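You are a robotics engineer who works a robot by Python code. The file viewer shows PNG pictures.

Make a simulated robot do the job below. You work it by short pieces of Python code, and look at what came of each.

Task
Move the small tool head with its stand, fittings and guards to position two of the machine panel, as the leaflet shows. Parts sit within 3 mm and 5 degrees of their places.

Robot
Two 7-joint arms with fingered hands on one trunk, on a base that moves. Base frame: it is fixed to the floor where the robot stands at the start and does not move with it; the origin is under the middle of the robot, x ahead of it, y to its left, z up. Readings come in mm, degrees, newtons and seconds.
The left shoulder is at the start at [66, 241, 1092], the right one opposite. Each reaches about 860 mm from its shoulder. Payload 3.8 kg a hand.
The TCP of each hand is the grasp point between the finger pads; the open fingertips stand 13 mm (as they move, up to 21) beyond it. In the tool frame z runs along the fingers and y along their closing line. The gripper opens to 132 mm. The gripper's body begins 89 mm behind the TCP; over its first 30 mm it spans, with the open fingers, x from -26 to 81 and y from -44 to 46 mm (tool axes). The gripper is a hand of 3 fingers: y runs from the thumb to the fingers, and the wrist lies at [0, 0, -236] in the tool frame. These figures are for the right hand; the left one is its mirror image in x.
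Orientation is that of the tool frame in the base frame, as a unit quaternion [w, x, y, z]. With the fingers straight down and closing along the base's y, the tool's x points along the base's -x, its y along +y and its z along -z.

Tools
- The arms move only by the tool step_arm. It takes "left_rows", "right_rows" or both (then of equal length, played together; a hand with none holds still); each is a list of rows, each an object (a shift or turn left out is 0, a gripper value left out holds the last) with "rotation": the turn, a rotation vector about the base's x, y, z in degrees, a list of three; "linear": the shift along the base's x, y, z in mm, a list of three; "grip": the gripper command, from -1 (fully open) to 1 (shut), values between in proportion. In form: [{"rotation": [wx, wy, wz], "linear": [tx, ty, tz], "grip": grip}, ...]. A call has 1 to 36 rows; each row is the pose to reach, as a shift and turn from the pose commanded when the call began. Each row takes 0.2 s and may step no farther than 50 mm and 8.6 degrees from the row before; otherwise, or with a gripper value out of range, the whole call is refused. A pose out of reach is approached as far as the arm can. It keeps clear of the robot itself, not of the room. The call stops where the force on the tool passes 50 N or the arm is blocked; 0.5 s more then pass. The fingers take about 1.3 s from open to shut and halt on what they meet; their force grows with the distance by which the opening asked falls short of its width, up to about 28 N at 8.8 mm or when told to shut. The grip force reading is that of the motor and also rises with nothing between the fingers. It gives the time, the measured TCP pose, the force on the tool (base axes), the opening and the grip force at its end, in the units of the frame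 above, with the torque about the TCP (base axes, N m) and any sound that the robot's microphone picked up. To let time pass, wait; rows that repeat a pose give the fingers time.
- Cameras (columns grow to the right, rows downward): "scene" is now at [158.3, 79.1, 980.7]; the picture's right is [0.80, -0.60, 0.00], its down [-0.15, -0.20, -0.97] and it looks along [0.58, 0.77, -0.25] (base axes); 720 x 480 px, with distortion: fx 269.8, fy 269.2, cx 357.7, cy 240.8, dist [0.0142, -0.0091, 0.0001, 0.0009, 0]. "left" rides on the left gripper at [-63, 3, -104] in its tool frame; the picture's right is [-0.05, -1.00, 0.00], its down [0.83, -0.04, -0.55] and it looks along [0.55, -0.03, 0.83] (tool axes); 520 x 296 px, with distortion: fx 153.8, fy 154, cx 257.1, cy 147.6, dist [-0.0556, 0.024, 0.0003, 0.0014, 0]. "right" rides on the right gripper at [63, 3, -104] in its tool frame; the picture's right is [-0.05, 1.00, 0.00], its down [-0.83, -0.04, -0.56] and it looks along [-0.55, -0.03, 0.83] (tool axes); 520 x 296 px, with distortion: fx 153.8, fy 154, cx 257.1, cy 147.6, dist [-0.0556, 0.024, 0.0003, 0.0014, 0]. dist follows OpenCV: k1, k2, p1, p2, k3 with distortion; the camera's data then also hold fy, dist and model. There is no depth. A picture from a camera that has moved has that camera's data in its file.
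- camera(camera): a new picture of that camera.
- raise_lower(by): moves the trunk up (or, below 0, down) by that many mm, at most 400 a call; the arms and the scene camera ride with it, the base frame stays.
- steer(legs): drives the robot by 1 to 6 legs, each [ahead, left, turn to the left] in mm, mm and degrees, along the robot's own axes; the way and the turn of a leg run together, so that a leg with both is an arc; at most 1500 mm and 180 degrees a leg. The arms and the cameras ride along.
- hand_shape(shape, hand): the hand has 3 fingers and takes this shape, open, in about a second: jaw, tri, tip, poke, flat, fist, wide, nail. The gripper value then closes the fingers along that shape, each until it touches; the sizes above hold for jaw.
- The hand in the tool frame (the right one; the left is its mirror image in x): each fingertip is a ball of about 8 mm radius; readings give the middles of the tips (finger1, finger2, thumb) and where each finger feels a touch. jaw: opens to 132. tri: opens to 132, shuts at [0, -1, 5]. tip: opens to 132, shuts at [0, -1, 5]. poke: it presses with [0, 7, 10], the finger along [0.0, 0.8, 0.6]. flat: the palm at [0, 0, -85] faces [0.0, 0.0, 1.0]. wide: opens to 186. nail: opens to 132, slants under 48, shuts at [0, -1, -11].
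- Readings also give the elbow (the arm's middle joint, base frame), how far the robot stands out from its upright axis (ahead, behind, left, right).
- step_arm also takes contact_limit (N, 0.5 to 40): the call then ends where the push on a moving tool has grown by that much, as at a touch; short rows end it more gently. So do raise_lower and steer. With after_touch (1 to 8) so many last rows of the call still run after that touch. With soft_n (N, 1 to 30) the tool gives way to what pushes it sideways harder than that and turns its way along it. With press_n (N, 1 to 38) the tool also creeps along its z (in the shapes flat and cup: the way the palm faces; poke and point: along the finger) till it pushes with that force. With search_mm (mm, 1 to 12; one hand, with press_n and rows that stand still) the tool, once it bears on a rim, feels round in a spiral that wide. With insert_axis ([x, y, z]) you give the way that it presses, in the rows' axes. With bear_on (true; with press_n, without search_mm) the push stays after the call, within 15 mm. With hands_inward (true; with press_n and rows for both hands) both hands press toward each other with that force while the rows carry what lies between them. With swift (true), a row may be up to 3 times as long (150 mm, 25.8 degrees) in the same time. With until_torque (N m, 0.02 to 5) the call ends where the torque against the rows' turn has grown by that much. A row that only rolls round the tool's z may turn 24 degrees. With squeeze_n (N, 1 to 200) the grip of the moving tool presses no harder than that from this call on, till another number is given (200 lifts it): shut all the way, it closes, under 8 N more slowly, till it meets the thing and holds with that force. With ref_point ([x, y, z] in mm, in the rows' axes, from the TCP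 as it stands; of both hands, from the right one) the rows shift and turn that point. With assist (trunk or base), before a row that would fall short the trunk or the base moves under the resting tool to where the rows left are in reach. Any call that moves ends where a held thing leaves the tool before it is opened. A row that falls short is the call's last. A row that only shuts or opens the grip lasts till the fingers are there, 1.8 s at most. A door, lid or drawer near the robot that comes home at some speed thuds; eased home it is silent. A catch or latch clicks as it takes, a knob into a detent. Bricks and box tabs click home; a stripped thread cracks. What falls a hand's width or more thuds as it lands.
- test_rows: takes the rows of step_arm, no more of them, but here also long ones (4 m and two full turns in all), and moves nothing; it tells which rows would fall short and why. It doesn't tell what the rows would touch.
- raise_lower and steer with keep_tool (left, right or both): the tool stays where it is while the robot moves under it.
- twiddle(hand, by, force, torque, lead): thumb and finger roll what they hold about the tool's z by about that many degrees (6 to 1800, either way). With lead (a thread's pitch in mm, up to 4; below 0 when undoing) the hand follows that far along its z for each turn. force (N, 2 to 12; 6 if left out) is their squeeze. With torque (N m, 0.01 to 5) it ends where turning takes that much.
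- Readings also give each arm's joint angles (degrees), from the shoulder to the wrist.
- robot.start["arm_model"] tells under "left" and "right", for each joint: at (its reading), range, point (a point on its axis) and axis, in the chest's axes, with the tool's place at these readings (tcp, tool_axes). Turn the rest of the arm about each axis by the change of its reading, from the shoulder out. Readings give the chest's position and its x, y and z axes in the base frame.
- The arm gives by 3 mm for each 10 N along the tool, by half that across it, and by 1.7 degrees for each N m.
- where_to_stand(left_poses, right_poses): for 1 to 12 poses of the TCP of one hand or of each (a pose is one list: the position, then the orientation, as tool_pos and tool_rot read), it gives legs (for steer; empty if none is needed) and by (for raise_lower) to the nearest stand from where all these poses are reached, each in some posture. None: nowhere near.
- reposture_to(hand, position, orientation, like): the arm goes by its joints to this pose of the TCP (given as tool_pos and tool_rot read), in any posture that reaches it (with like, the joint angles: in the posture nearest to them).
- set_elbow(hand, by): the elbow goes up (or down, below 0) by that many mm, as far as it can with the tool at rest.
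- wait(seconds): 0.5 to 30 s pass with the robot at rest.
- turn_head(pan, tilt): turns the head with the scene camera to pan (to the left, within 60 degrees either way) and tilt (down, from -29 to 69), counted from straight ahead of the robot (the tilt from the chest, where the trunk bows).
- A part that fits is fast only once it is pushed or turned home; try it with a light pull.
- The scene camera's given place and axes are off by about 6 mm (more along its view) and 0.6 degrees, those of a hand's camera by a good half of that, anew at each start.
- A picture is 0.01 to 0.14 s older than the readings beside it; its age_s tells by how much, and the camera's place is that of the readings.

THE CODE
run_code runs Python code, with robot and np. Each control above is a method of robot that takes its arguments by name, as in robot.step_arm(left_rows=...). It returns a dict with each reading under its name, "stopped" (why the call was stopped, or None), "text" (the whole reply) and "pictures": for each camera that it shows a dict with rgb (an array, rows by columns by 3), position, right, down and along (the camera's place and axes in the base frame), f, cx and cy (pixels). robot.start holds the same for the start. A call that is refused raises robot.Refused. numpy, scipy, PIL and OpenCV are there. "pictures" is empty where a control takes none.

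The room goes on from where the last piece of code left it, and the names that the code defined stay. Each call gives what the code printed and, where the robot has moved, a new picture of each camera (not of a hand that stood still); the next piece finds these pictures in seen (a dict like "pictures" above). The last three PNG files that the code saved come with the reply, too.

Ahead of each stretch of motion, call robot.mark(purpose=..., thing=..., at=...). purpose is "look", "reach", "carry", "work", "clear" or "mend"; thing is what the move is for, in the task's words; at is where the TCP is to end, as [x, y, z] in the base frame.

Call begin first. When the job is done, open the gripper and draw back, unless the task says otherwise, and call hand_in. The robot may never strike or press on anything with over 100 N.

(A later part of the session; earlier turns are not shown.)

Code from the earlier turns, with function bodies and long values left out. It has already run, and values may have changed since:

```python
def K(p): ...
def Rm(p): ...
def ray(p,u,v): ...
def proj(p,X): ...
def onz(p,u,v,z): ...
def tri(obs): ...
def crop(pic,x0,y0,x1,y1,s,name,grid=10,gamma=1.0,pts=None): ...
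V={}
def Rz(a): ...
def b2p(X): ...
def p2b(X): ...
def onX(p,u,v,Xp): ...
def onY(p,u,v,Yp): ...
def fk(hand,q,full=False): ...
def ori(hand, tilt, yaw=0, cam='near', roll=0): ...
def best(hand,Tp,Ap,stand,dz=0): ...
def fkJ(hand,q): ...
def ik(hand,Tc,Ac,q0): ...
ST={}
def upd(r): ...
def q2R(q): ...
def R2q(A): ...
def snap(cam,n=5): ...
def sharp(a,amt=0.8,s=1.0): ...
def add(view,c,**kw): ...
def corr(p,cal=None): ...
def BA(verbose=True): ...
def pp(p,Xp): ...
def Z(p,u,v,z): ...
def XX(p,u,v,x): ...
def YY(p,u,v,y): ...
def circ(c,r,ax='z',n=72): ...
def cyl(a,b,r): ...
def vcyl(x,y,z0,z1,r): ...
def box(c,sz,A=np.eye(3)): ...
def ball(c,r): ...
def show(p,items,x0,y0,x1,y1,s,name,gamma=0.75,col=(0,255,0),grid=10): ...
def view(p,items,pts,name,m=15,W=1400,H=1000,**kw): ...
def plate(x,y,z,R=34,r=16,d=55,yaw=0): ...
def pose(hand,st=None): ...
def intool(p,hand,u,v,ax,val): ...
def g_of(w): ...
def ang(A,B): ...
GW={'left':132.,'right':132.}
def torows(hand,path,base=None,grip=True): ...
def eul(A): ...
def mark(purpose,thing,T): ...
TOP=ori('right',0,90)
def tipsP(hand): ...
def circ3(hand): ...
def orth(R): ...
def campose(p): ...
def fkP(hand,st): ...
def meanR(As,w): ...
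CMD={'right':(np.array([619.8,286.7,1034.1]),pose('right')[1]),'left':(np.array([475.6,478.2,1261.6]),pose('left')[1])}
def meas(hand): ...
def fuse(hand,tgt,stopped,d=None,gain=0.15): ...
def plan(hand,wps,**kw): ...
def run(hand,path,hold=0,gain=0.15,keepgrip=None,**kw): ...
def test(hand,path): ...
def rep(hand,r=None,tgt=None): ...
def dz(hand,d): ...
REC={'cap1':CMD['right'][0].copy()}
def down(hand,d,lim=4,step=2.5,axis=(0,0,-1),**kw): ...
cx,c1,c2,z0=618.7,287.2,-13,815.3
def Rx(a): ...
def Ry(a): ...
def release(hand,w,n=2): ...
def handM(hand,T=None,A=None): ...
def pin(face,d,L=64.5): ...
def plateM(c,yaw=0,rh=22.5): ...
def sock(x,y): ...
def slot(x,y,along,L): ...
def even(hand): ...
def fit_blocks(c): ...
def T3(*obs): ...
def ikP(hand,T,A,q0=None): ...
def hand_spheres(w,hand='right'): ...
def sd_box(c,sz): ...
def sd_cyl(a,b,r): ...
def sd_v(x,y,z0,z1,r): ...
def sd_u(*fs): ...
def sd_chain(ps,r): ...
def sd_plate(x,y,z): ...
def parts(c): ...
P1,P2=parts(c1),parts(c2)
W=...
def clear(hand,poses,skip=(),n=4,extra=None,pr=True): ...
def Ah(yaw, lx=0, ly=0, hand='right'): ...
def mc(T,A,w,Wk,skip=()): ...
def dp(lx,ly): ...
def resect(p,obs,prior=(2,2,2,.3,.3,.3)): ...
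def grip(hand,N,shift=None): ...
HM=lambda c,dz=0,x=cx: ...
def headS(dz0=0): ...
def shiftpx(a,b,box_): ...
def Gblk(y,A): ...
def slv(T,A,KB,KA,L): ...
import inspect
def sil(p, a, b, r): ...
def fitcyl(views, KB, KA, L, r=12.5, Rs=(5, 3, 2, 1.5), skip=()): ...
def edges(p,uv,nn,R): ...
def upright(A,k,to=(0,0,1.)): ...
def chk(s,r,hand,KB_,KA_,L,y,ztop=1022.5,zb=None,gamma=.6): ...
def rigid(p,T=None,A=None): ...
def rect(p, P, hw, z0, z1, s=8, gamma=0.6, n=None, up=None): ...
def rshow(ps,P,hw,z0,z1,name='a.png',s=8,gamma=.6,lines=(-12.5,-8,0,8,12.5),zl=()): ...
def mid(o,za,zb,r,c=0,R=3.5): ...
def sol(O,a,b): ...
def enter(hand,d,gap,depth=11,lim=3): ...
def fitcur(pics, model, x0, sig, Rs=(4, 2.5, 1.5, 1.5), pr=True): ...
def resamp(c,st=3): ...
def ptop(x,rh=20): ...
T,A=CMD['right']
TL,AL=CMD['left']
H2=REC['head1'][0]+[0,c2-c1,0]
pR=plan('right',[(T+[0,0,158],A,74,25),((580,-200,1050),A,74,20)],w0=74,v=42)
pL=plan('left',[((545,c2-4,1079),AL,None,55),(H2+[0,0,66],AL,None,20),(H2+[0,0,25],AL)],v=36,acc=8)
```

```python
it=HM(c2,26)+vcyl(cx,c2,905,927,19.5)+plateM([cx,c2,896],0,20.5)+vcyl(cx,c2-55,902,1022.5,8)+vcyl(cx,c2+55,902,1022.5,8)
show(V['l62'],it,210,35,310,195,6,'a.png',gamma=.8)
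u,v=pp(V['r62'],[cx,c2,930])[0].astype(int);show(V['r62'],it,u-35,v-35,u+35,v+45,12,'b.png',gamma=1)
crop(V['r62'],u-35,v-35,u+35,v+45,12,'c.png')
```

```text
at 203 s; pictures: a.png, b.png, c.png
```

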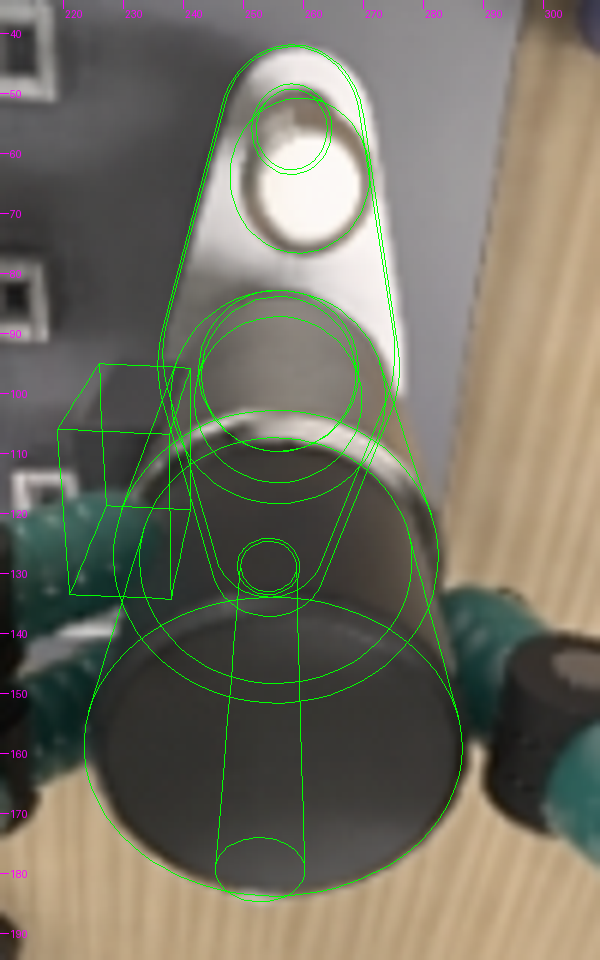

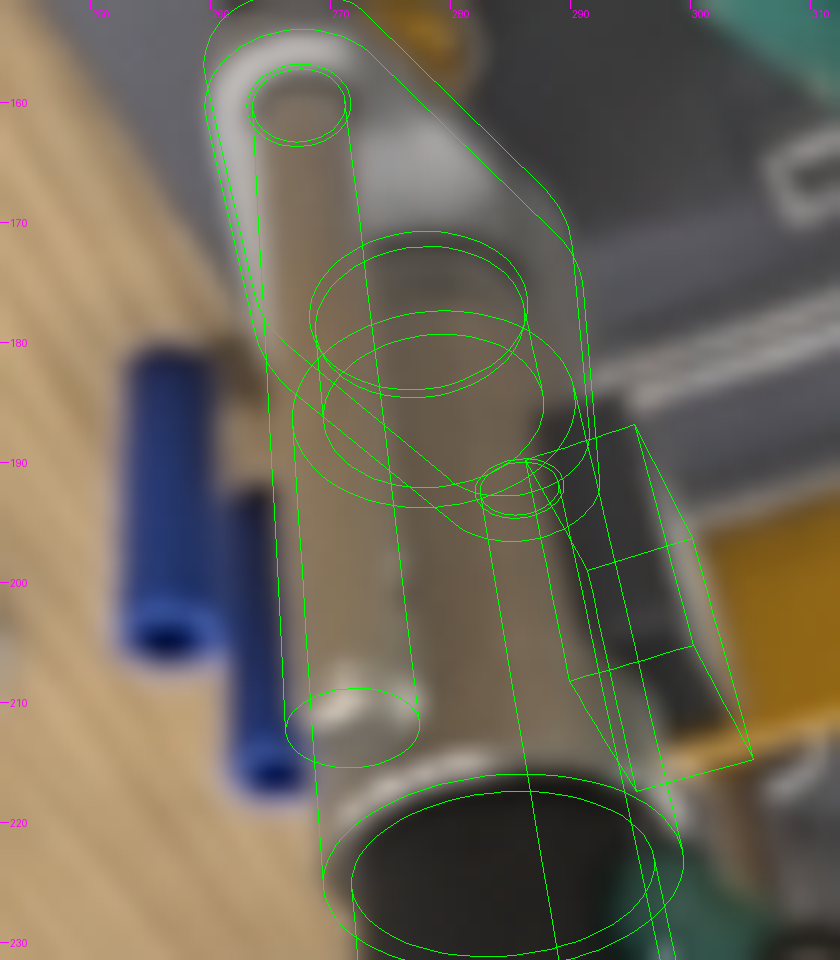

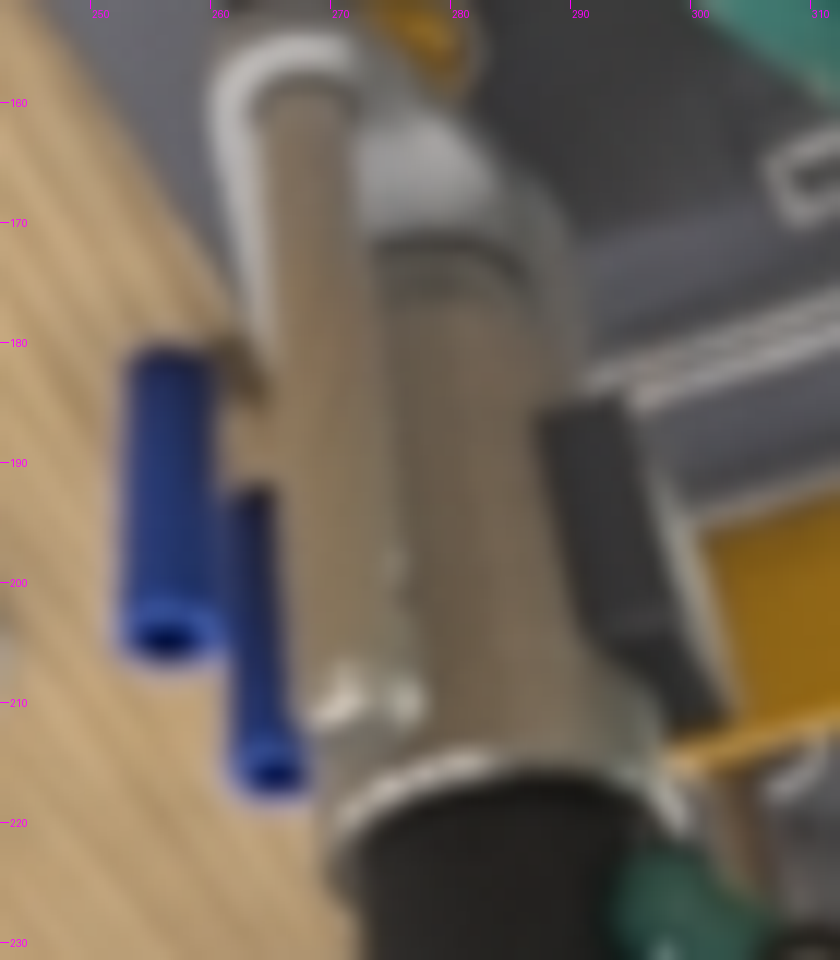

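```python
r=down('left',30,5,step=3)
V['s63']=snap('scene',4)
O=rshow([V['s63']],(cx,c2,0),60,820,1050,s=4,lines=(-25,0,25),zl=(902,))
```

```text
t=205.3 left p=[621.7, -12.0, 1012.1] F=[-0.9, 0.3, -8.7] M=[0.04, -0.05, 0.02] w=34.5 gf=25.7
   q [110.1, 2.4, -73.6, 49.1, -83.0, 91.9, 69.5] tips [[-12.3, 24.1, 5.1], [11.9, 25.3, 4.9], [-0.4, -26.0, 4.0]]
   STOPPED: stopped in row 10 (left hand): the force on the tool changed by as much as was asked; the commanded pose now lies on the row's line, as far along as the tool got
   > left_touch: [[-8.0, 19.6, 4.8], [8.4, 20.4, 5.1], [-0.1, -21.4, 3.0]]
   > stopped in row 10 (left hand): the force on the tool changed by as much as was asked; the commanded pose now lies on the row's line, as far along as the tool got
   meas [ 620.778  -11.758 1011.519] dev [-0.07   1.108  6.848] rot [0.059 0.13  0.023] cmd [ 620.82   -12.423 1011.519]
at 205 s; pictures: scene, left, a.png
```

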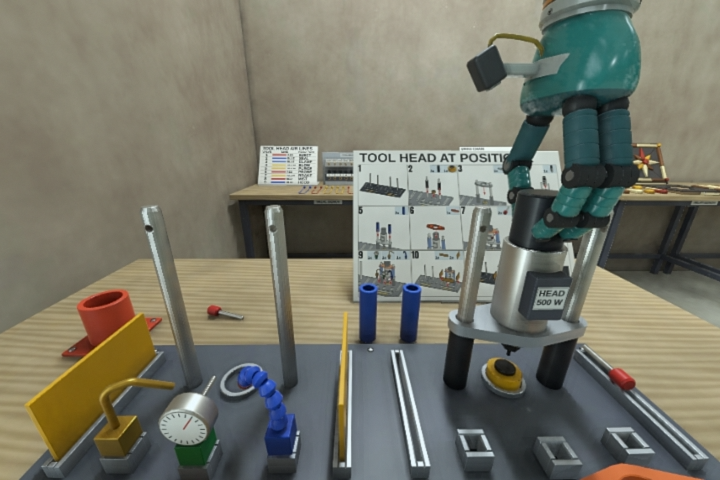

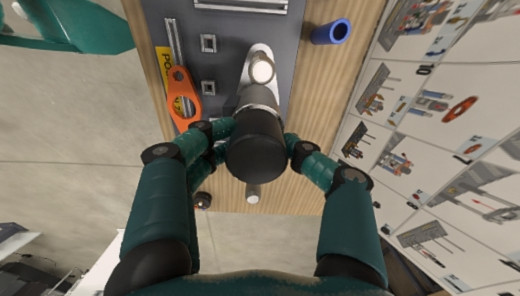

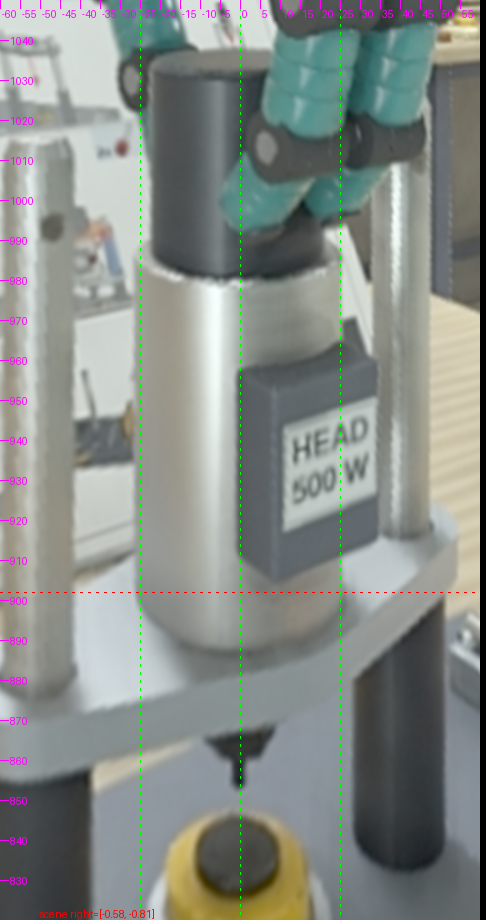

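```python
W['head']=P2['head'];REC['head2']=CMD['left']
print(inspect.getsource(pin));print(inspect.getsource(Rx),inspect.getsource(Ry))
KN=np.array([776.7,397,807.3]);TP=np.array([764,344,802.]);dp=(TP-KN)/np.linalg.norm(TP-KN)
hd=np.degrees(np.arctan2(dp[1],dp[0]));pit=np.degrees(np.arcsin(-dp[2]));print(hd,pit)
AL0=ori('left',0,0);print(AL0)
def APL(hd,pit,roll=0): return Rz(np.radians(hd))@Ry(pit)@Rx(roll)@AL0
def armclear(ps,r=50):
    o={}
    for k,f in W.items():
        P=np.concatenate([np.linspace(ps[i],ps[i+1],10) for i in range(2,5)]);o[k]=round(float(f(P).min()-r),0)
    return sorted(o.items(),key=lambda kv:kv[1])[:3]
for pt in (0,3,5.5):
  for roll in (0,5,10):
    A_=APL(hd,pt,roll);T_=KN-2.2*A_[:,2];q,e,mg,ps=ikP('left',T_,A_);print(pt,roll,A_[:,2],np.round(q),round(e,3),round(mg),armclear(ps))
Ap=APL(hd,0,0)
pL=plan('left',[(dz('left',62),AL,56,25),((690,300,1075),None,40,60),((KN[0],KN[1],1000),Ap,28,60),(KN+[0,0,38],Ap,28)],w0=56,v=45)
for i in range(0,len(pL),4): clear('left',pL[i:i+4])
test('left',pL+[(KN+[0,0,3],Ap,28)])
```

```text
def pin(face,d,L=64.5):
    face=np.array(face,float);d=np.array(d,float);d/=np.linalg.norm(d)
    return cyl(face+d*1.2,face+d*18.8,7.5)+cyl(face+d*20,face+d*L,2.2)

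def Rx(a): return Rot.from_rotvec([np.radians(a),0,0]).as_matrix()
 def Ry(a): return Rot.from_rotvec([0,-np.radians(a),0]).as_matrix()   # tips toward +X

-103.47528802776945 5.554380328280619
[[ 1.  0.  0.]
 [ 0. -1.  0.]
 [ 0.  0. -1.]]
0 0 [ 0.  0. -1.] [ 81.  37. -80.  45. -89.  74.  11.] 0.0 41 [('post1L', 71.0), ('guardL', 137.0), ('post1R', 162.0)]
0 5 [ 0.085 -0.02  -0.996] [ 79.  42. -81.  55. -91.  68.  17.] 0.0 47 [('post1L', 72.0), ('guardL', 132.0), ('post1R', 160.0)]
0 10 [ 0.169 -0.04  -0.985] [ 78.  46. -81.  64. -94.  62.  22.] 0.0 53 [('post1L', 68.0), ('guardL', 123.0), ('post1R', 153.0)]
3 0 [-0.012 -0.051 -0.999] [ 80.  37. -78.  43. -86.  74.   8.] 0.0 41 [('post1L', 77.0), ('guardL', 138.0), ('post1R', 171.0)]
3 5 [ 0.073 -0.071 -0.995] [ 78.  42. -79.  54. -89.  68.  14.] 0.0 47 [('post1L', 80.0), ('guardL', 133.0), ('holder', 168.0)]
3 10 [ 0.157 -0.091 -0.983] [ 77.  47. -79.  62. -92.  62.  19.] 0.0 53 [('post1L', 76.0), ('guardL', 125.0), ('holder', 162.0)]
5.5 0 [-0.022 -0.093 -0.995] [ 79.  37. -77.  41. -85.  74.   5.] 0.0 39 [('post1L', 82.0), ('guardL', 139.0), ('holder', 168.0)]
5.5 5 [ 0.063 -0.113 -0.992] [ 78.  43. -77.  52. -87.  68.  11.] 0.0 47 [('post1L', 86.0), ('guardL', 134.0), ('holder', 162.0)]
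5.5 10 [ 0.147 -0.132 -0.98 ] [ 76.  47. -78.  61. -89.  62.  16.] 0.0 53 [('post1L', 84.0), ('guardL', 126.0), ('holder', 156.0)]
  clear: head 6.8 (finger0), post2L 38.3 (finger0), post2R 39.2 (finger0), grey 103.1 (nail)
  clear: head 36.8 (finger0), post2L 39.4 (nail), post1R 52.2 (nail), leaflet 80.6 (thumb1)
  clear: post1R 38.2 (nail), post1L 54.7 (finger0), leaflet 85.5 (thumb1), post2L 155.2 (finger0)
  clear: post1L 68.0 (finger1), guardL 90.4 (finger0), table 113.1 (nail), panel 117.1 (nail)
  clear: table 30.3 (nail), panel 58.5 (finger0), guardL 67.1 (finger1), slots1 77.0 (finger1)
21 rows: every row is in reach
at 205 s; pictures: scene
```

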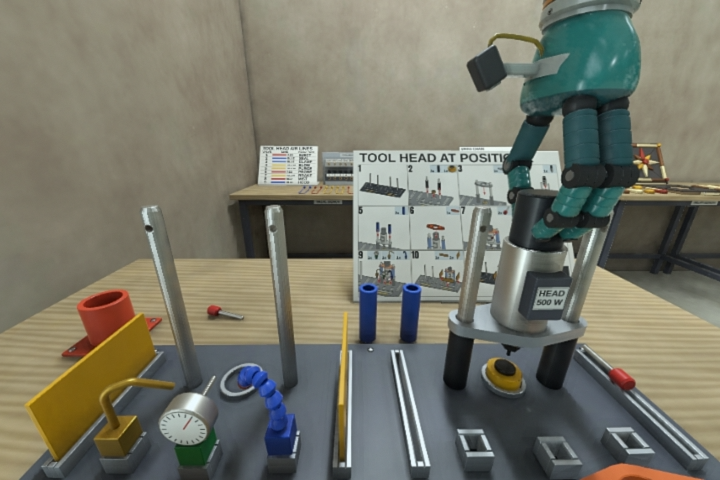

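```python
T,A=CMD['left']
mark('clear','tool head',T+[0,0,62])
r=run('left',[(T+[0,0,-2],A,0),(T+[0,0,-2],A,56)][:1]) if False else None
r=upd(robot.step_arm(left_rows=[{'linear':[0,0,-2.0]},{'linear':[0,0,-2.0],'grip':g_of(56)},{'linear':[0,0,-2.0],'grip':g_of(56)},{'linear':[0,0,-2.0],'grip':g_of(56)}]));GW['left']=56
CMD['left']=(T+[0,0,-2],A);rep('left',r)
if ST['left_grip_width']>50:
    Ap=APL(hd,-2,0)
    pL=plan('left',[(dz('left',66),AL,56,25),((690,300,1075),None,40,60),((KN[0],KN[1],1000),Ap,28,60),(KN+[0,0,34],Ap,28)],w0=56,v=45)
    mark('mend','pin',KN+[0,0,7])
    r=run('left',pL)
    V['s64']=snap('scene',8);V['l64']=rigid(snap('left',8))
    it=pin(KN-10*dp,dp)+handM('left')
    show(V['l64'],it,200,80,320,200,8,'b.png',gamma=.9)
    u,v=pp(V['s64'],KN)[0].astype(int);show(V['s64'],it,u-40,v-50,u+60,v+30,10,'a.png',gamma=.9)
```

```text
t=207.6 left p=[621.6, -12.1, 1009.2] F=[-1.5, 0.3, -0.5] M=[-0.01, 0.02, -0.02] w=55.9 gf=0.0
   q [109.8, 2.3, -73.8, 49.0, -83.1, 91.6, 69.5] tips [[-11.2, 36.1, 4.9], [11.8, 35.6, 5.0], [-0.7, -36.9, 3.2]]
   > left_mean force: [-0.13, -0.1, 0.11]
t=212.0 left p=[775.5, 396.0, 842.1] F=[0.5, -1.1, 0.3] M=[-0.02, 0.01, 0.02] w=28.4 gf=0.0
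   q [81.6, 39.5, -76.6, 51.3, -93.1, 78.3, 15.4] tips [[-12.3, 22.6, 4.8], [11.2, 21.9, 5.8], [0.4, -23.4, 4.2]]
   meas [775.057 396.305 841.393] dev [-1.643 -0.695  0.093] rot [ 0.004 -0.106  0.166] cmd [776.454 396.896 841.314]
at 212 s; pictures: scene, left, b.png, a.png
```

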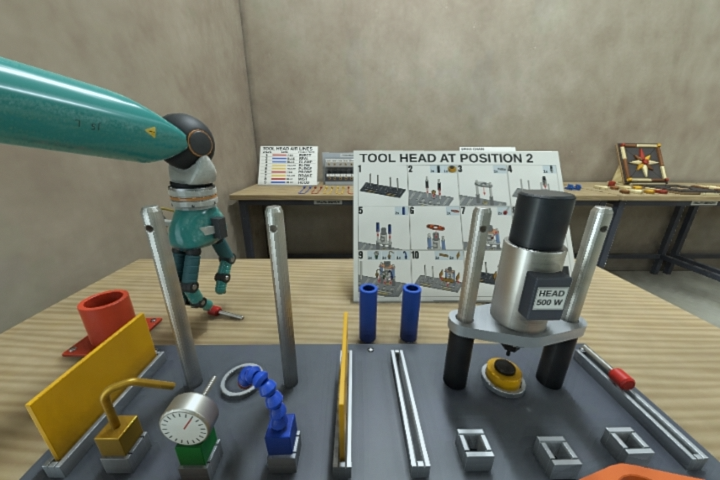

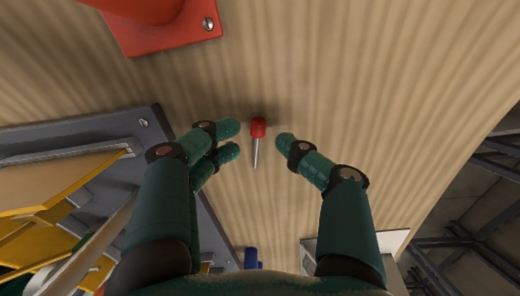

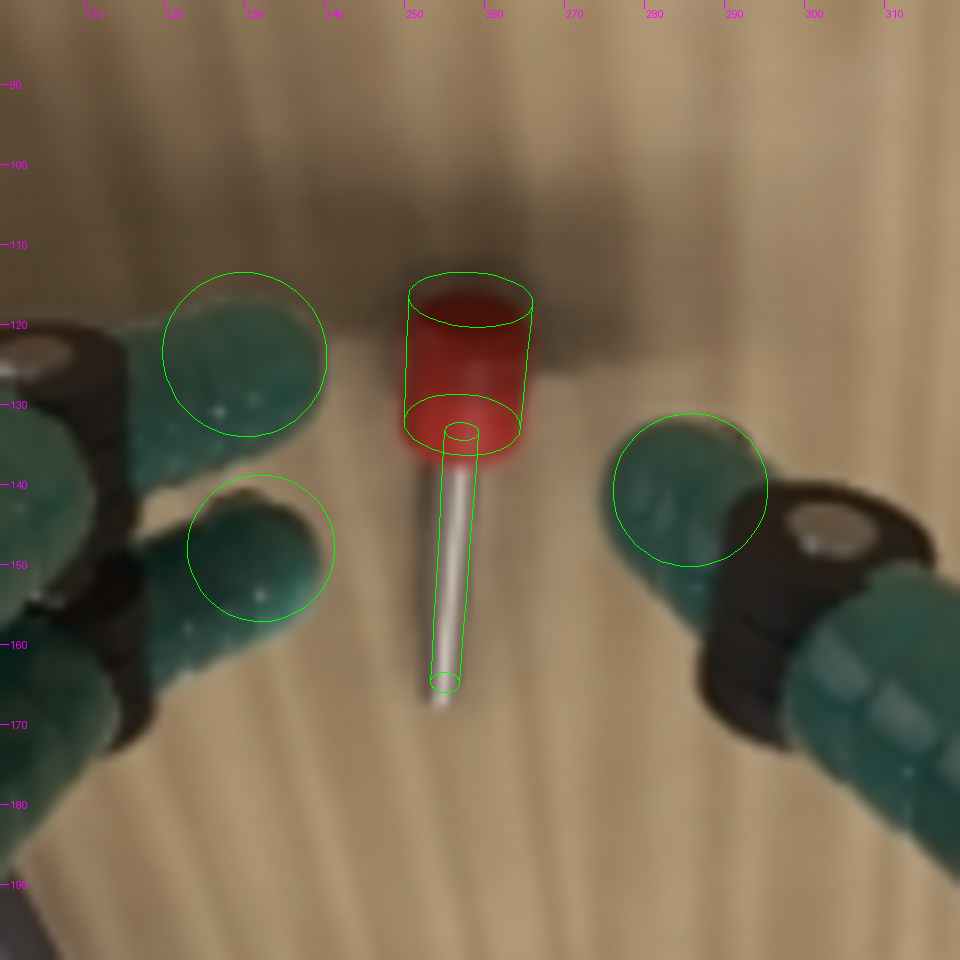

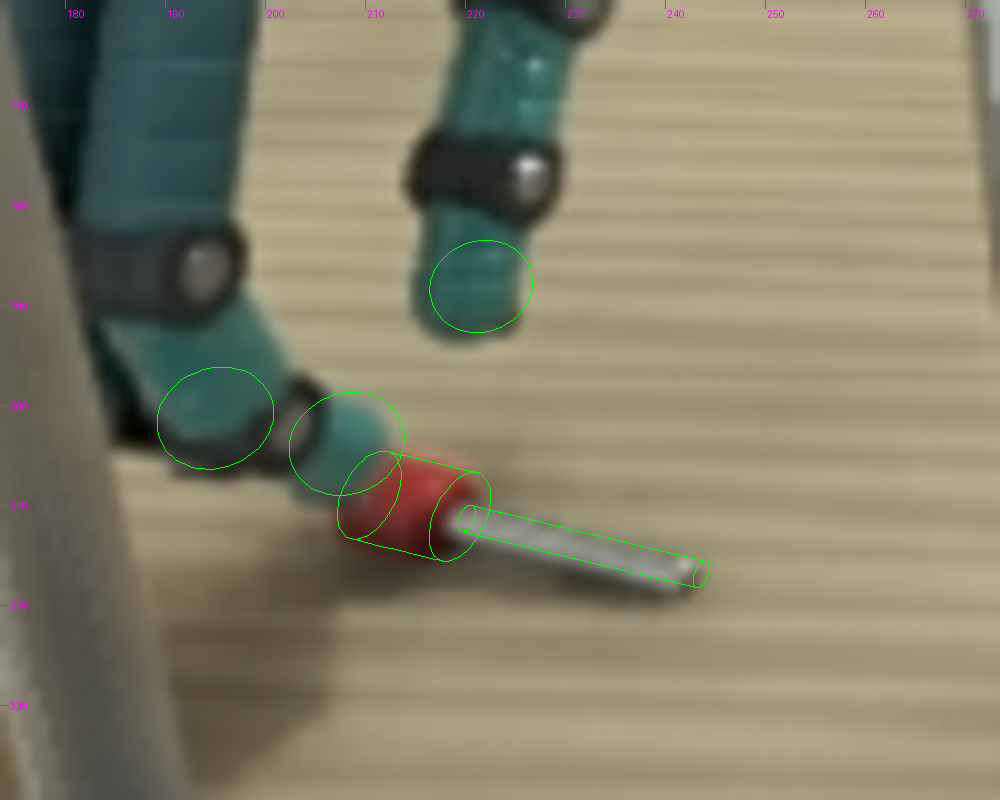

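```python
T,A=CMD['left']
T1=T+A@[2.0,0,0];T1[2]=817.5
r=run('left',plan('left',[(T1+[0,0,12],A,28,5),(T1,A,28)],v=9),contact_limit=2)
V['l65']=rigid(snap('left',8));V['s65']=snap('scene',8)
def tipsM(hand,p=None):
    T,A=CMD[hand];return [('ball',T+A@np.array(t),7.6) for t in ST[hand+'_fingertips']]
T,A=CMD['left'];kn=KN+A@[2,0,0];print('knob in tool',A.T@(kn-T))
it=pin(kn-10*dp,dp)+tipsM('left')
show(V['l65'],it,210,100,310,200,10,'b.png',gamma=.7)
u,v=pp(V['s65'],KN)[0].astype(int);show(V['s65'],it,u-40,v-40,u+50,v+25,11,'a.png',gamma=.9)
```

```text
t=213.4 left p=[777.0, 394.8, 816.8] F=[-0.6, -0.4, 0.5] M=[0.01, 0.01, -0.02] w=28.4 gf=0.0
   q [80.1, 36.9, -77.0, 47.5, -93.6, 76.1, 13.9] tips [[-12.3, 22.6, 4.8], [11.2, 21.9, 5.8], [0.4, -23.4, 4.2]]
   meas [776.101 394.883 816.481] dev [ 0.113 -0.069 -1.019] rot [ 0.013 -0.113  0.153] cmd [776.006 394.941 817.347]
knob in tool [ 0.19  -0.192 10.117]
at 213 s; pictures: scene, left, b.png, a.png
```

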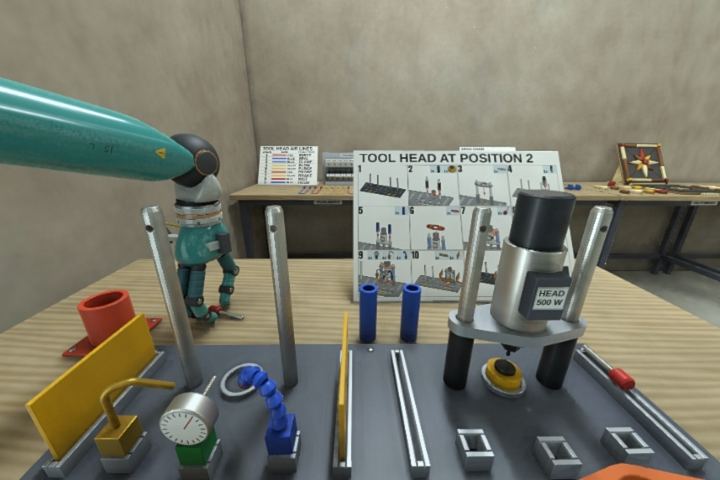

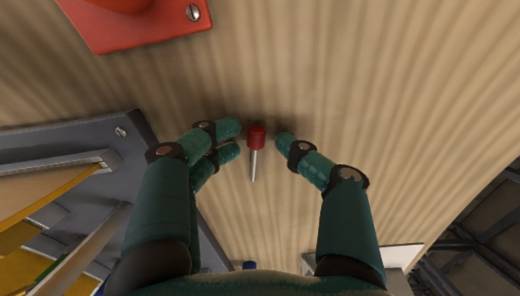

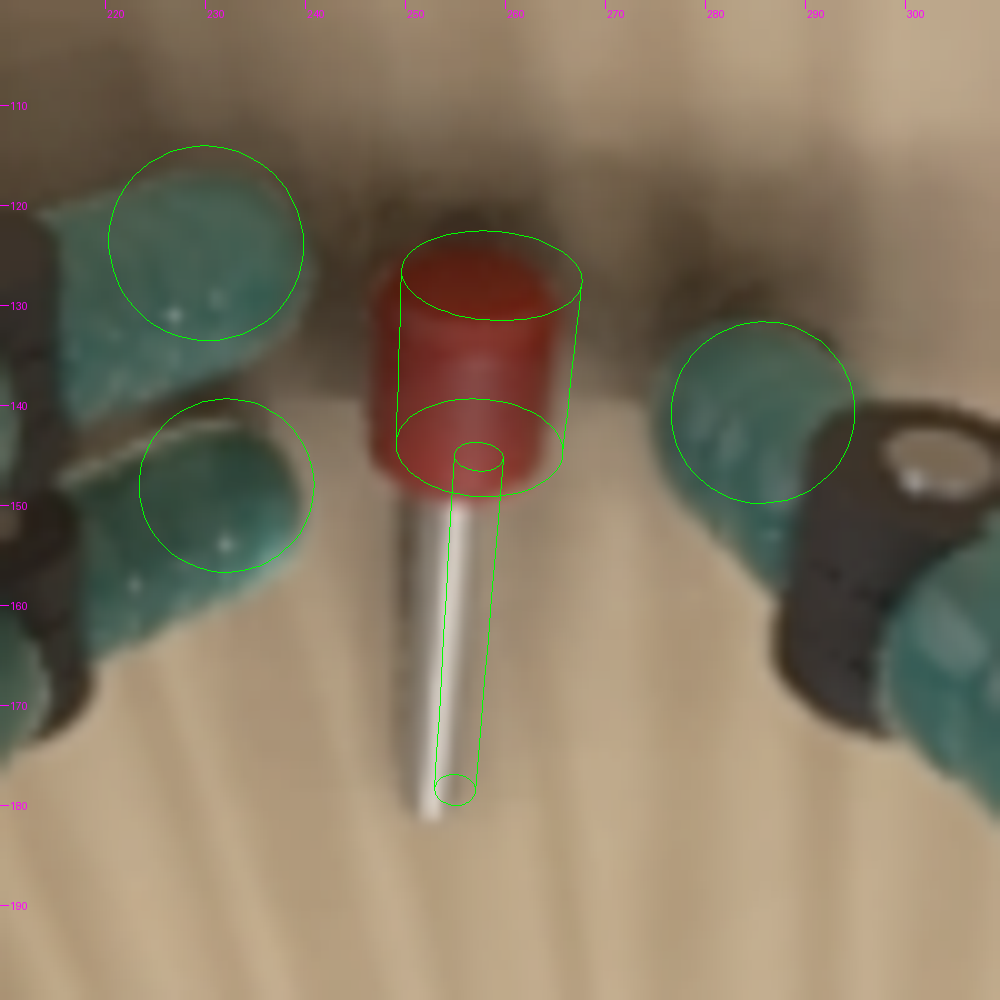

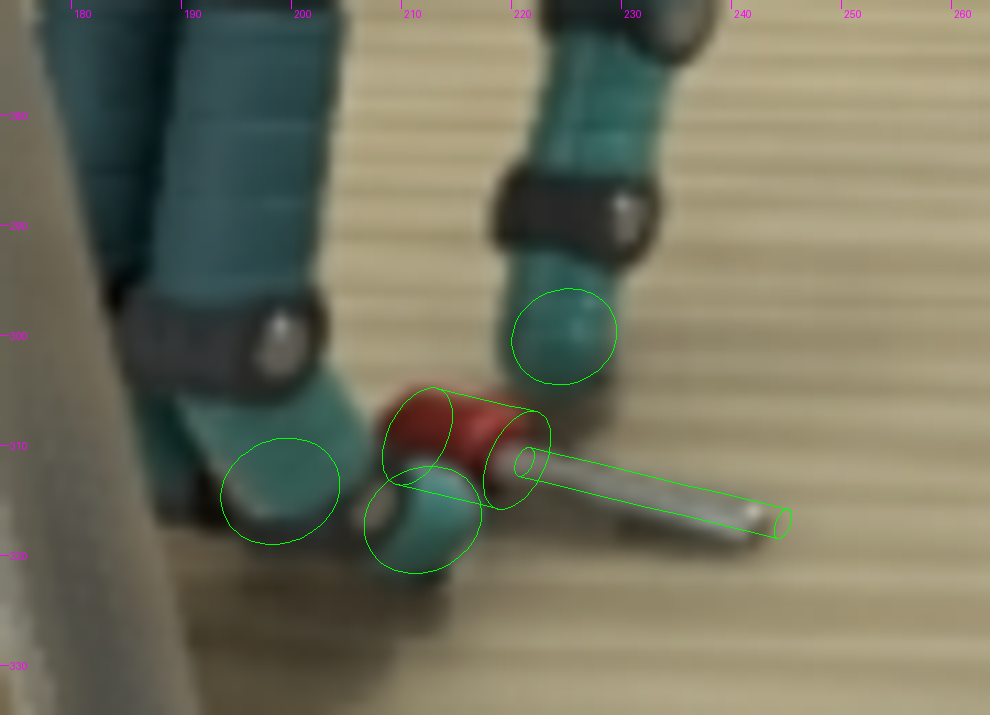

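```python
T,A=CMD['left'];T1=T+A@[0,1.6,0]
r=run('left',[(T1+[0,0,-z],A,26) for z in (0.7,1.9,3.1,4.3,5.5,6.7)],contact_limit=2)
V['l66']=rigid(snap('left',8))
T,A=CMD['left'];print('knob in tool',A.T@(kn+A@[0,1.6,0]-T))
it=pin(kn+A@[0,1.6,0]-10*dp,dp)+tipsM('left')
show(V['l66'],it,210,100,310,200,10,'b.png',gamma=.7)
```

```text
t=214.9 left p=[776.3, 394.4, 815.1] F=[-0.3, -0.1, 0.5] M=[-0.04, -0.02, 0.04] w=27.1 gf=0.0
   q [79.8, 37.1, -77.0, 47.7, -93.7, 75.9, 14.0] tips [[-12.0, 20.9, 5.2], [12.3, 21.1, 5.0], [0.1, -21.9, 3.1]]
   STOPPED: stopped in row 5 (left hand): the force on the tool changed by as much as was asked; the commanded pose now lies on the row's line, as far along as the tool got
   > left_touch: [-, [15.7, 19.3, 14.0], -]
   > stopped in row 5 (left hand): the force on the tool changed by as much as was asked; the commanded pose now lies on the row's line, as far along as the tool got
   meas [775.599 394.889 814.016] dev [ 1.149 -0.424  3.369] rot [-0.04  -0.117  0.106] cmd [775.392 395.028 814.071]
knob in tool [0.017 0.795 6.846]
at 215 s; pictures: scene, b.png
```

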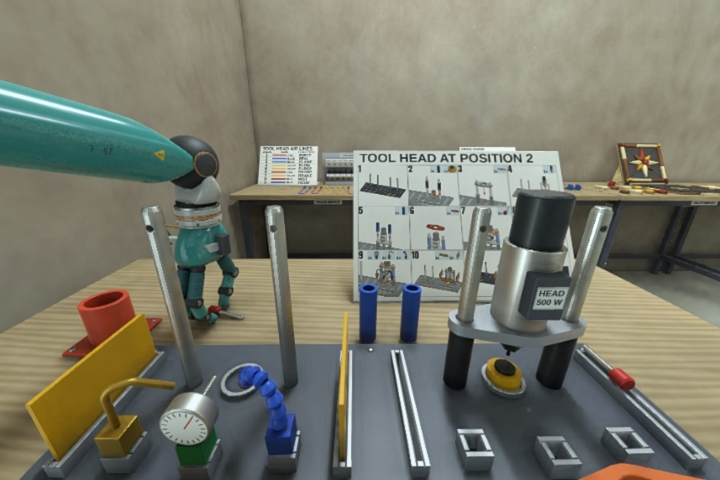

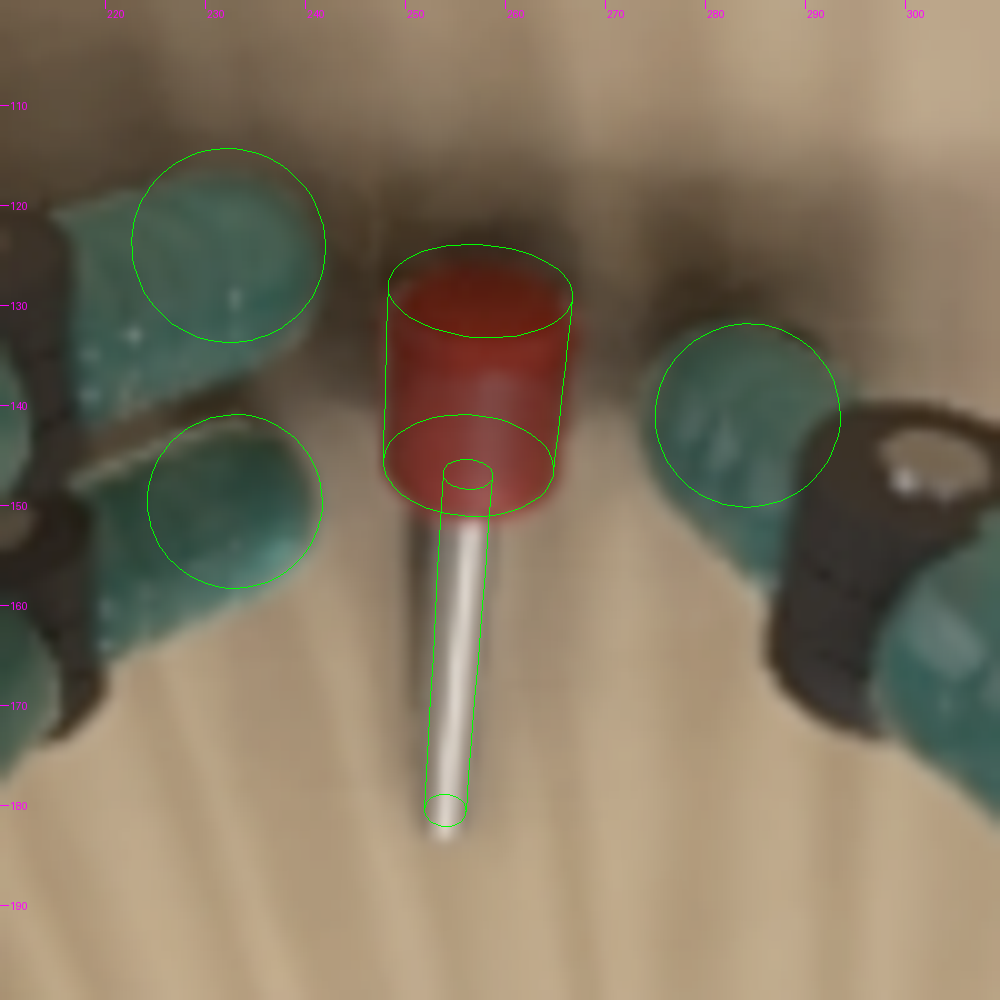

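```python
r=grip('left',12)
V['l67']=rigid(snap('left',8))
T,A=CMD['left']
it=pin(kn+A@[0,1.0,0]-10*dp,dp)+tipsM('left')
show(V['l67'],it,210,100,310,200,10,'b.png',gamma=.7)
```

```text
t=216.6 left p=[775.8, 396.0, 814.6] F=[-1.0, 0.0, 0.1] M=[-0.02, -0.0, -0.03] w=12.6 gf=9.3
   q [79.8, 37.2, -77.0, 47.8, -93.7, 75.9, 14.0] tips [[-12.1, 13.4, 4.9], [10.8, 13.8, 5.4], [-0.7, -13.4, 2.3]]
   > left_mean force: [0.11, -0.02, 0.31]
   > left_touch: [[-6.6, 8.7, 5.7], [7.4, 8.1, 6.1], [0.2, -6.8, 4.7]]
at 217 s; pictures: scene, left, b.png
```

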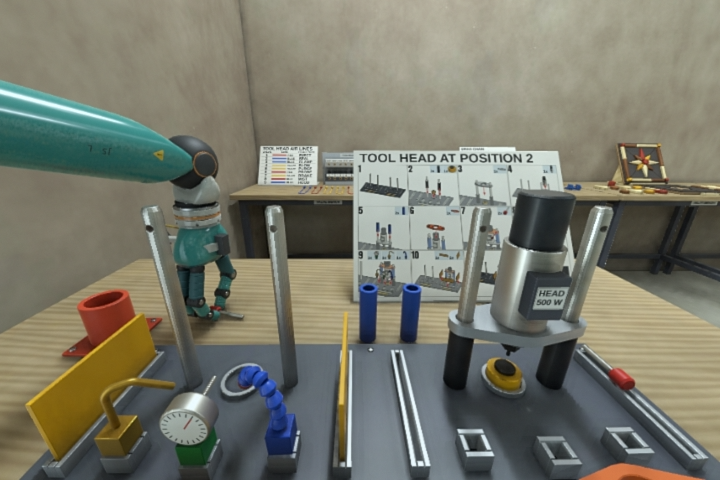

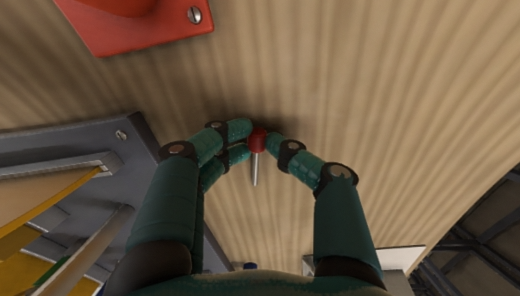

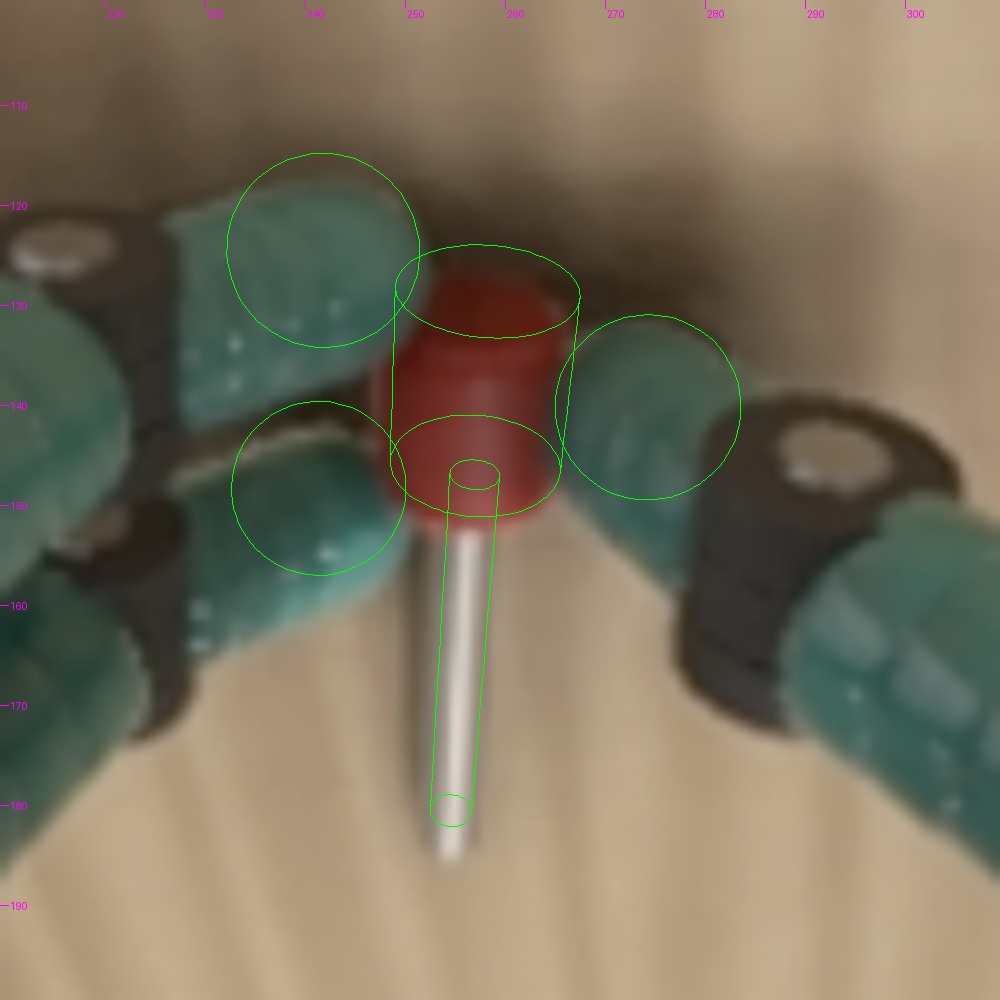

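```python
T,A=CMD['left']
mark('mend','pin',T+[0,0,30])
r=run('left',[(T+[0,0,z],A,0) for z in (3,9,17,25,30)])
V['l68']=rigid(snap('left',8));V['s68']=snap('scene',8)
shiftpx(V['l67'],V['l68'],(225,110,290,195))
# right hand: blue sleeves
it=vcyl(714.8,77.5,799.5,884.5,12.5)+vcyl(714.7,138.5,799.5,884.5,12.5)
u,v=pp(V['s68'],[714.8,108,840])[0].astype(int);show(V['s68'],it,u-50,v-45,u+50,v+45,9,'a.png',gamma=.8)
TbR,_=REC['bR_park'];TbL,_=REC['bL_park']
pR=plan('right',[((600,-120,1090),None,55,40),((716.4,60,1085),TOP,38,45),(TbR+[0,0,32],TOP,38)],v=45)
for i in range(0,len(pR),3): clear('right',pR[i:i+3])
test('right',pR+[(TbR,TOP,38)])
print(ikP('right',TbR,TOP))
```

```text
t=218.0 left p=[775.6, 394.8, 846.2] F=[0.2, 0.5, -0.3] M=[0.03, -0.03, -0.01] w=10.7 gf=10.2
   q [82.0, 39.7, -76.5, 51.6, -93.0, 78.6, 15.7] tips [[-12.2, 12.2, 5.4], [10.8, 13.8, 5.4], [0.0, -12.9, 3.8]]
   > left_touch: [[-7.2, 7.6, 6.2], [8.5, 7.7, 5.3], [0.3, -6.7, 5.2]]
   meas [775.188 394.241 844.953] dev [-0.203 -0.787  0.882] rot [-0.014 -0.127  0.045] cmd [775.361 394.91  844.204]
  clear: post2R 75.4 (finger0), head 97.1 (finger0), leaflet 150.0 (thumb1), post2L 161.4 (finger0)
  clear: head 37.1 (nail), post2R 53.3 (nail), post2L 70.2 (nail), leaflet 92.1 (thumb1)
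  clear: leaflet 29.8 (thumb1), head 36.3 (nail), post2L 56.3 (nail), post2R 74.0 (nail)
  clear: leaflet 25.4 (thumb1), post2L 32.8 (finger1), head 52.5 (finger1), blueR 57.9 (nail)
  clear: blueR 17.3 (finger0), leaflet 25.4 (thumb1), post2L 33.8 (finger1), grey 38.5 (finger0)
16 rows: every row is in reach
(array([  88.254,   32.761,  -78.839,   67.389,   88.607,  -80.772, -127.96 ]), np.float64(2.41209815199131e-13), np.float64(34.228176942719216), [array([ 173.236,  -12.818, 1178.1  ]), array([ 195.699,  -76.164, 1193.933]), array([ 288.358, -102.391, 1185.856]), array([ 512.414, -135.397, 1162.796]), array([ 593.483,  -79.534, 1146.832]), array([ 716.432,   77.942, 1114.376]), array([ 716.422,   77.944, 1059.394])])
at 218 s; pictures: scene, left, c.png, a.png
```

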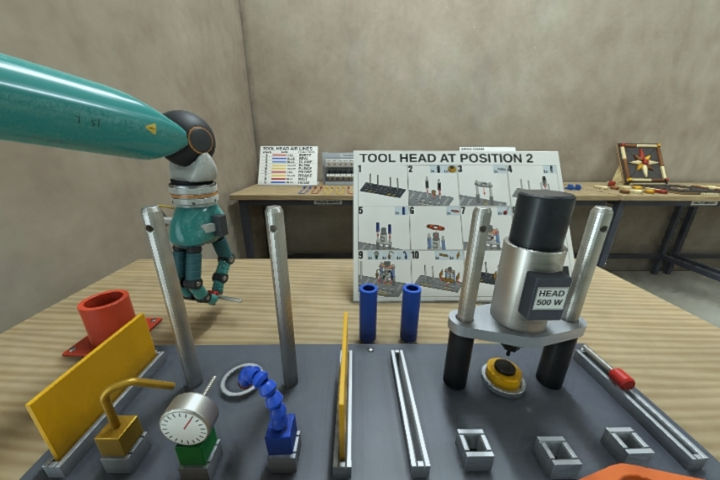

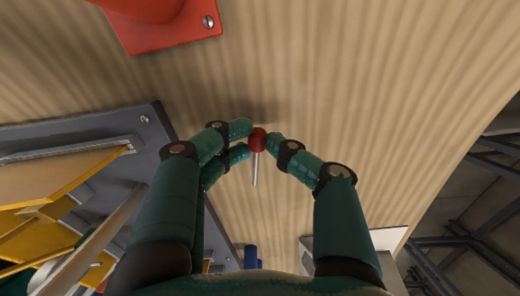

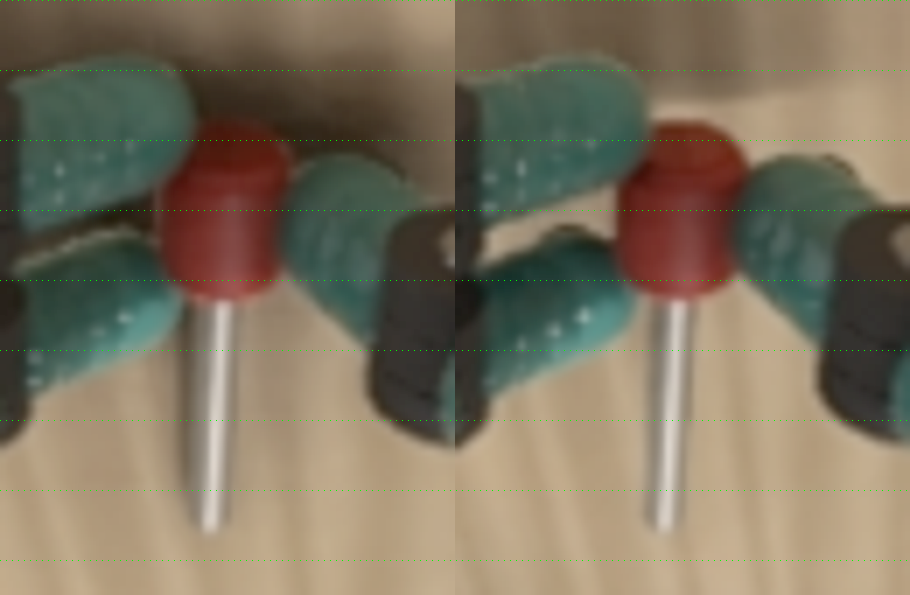

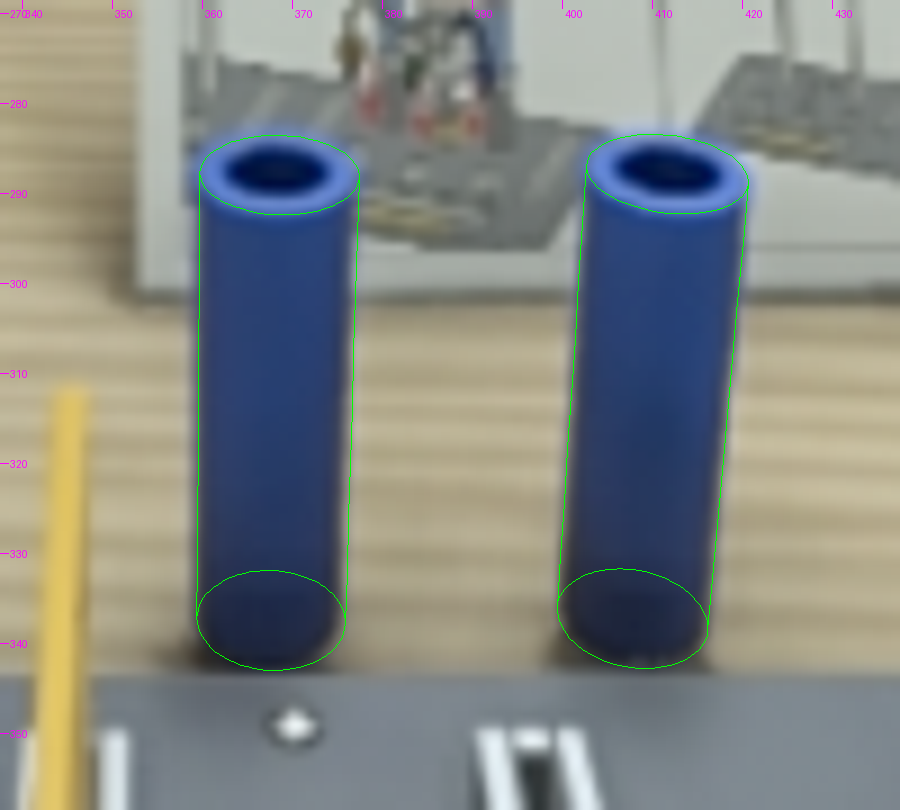

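```python
GbR=np.array([714.8+1.2,77.6,878.5])
pR=plan('right',[((600,-120,1090),None,55,40),((716,72,1085),TOP,38,45),(GbR+[0,0,30],TOP,38,10),(GbR,TOP,38)],v=45,acc=11)
mark('reach','blue sleeve',GbR)
r=run('right',pR)
V['r69']=rigid(snap('right',6));V['s69']=snap('scene',6)
it=vcyl(714.8,77.5,799.5,884.5,12.5)+tipsM('right')
show(V['r69'],it,205,70,315,180,8,'b.png',gamma=.8)
u,v=pp(V['s69'],[714.8,77.5,860])[0].astype(int);show(V['s69'],it,u-40,v-45,u+40,v+45,9,'a.png',gamma=.8)
```

```text
t=221.7 right p=[717.5, 76.3, 878.9] F=[0.0, 0.1, -0.4] M=[0.01, -0.03, 0.01] w=36.7 gf=0.1
   q [84.7, 32.6, -72.3, 68.3, 83.3, -84.5, -128.1] tips [[12.0, 27.0, 5.0], [-11.6, 26.4, 4.9], [-0.1, -28.2, 4.2]]
   meas [716.937  76.406 877.924] dev [ 0.937 -1.194 -0.576] rot [ 0.125 -0.183  0.125] cmd [716.141  77.421 878.414]
at 222 s; pictures: scene, right, b.png, a.png
```

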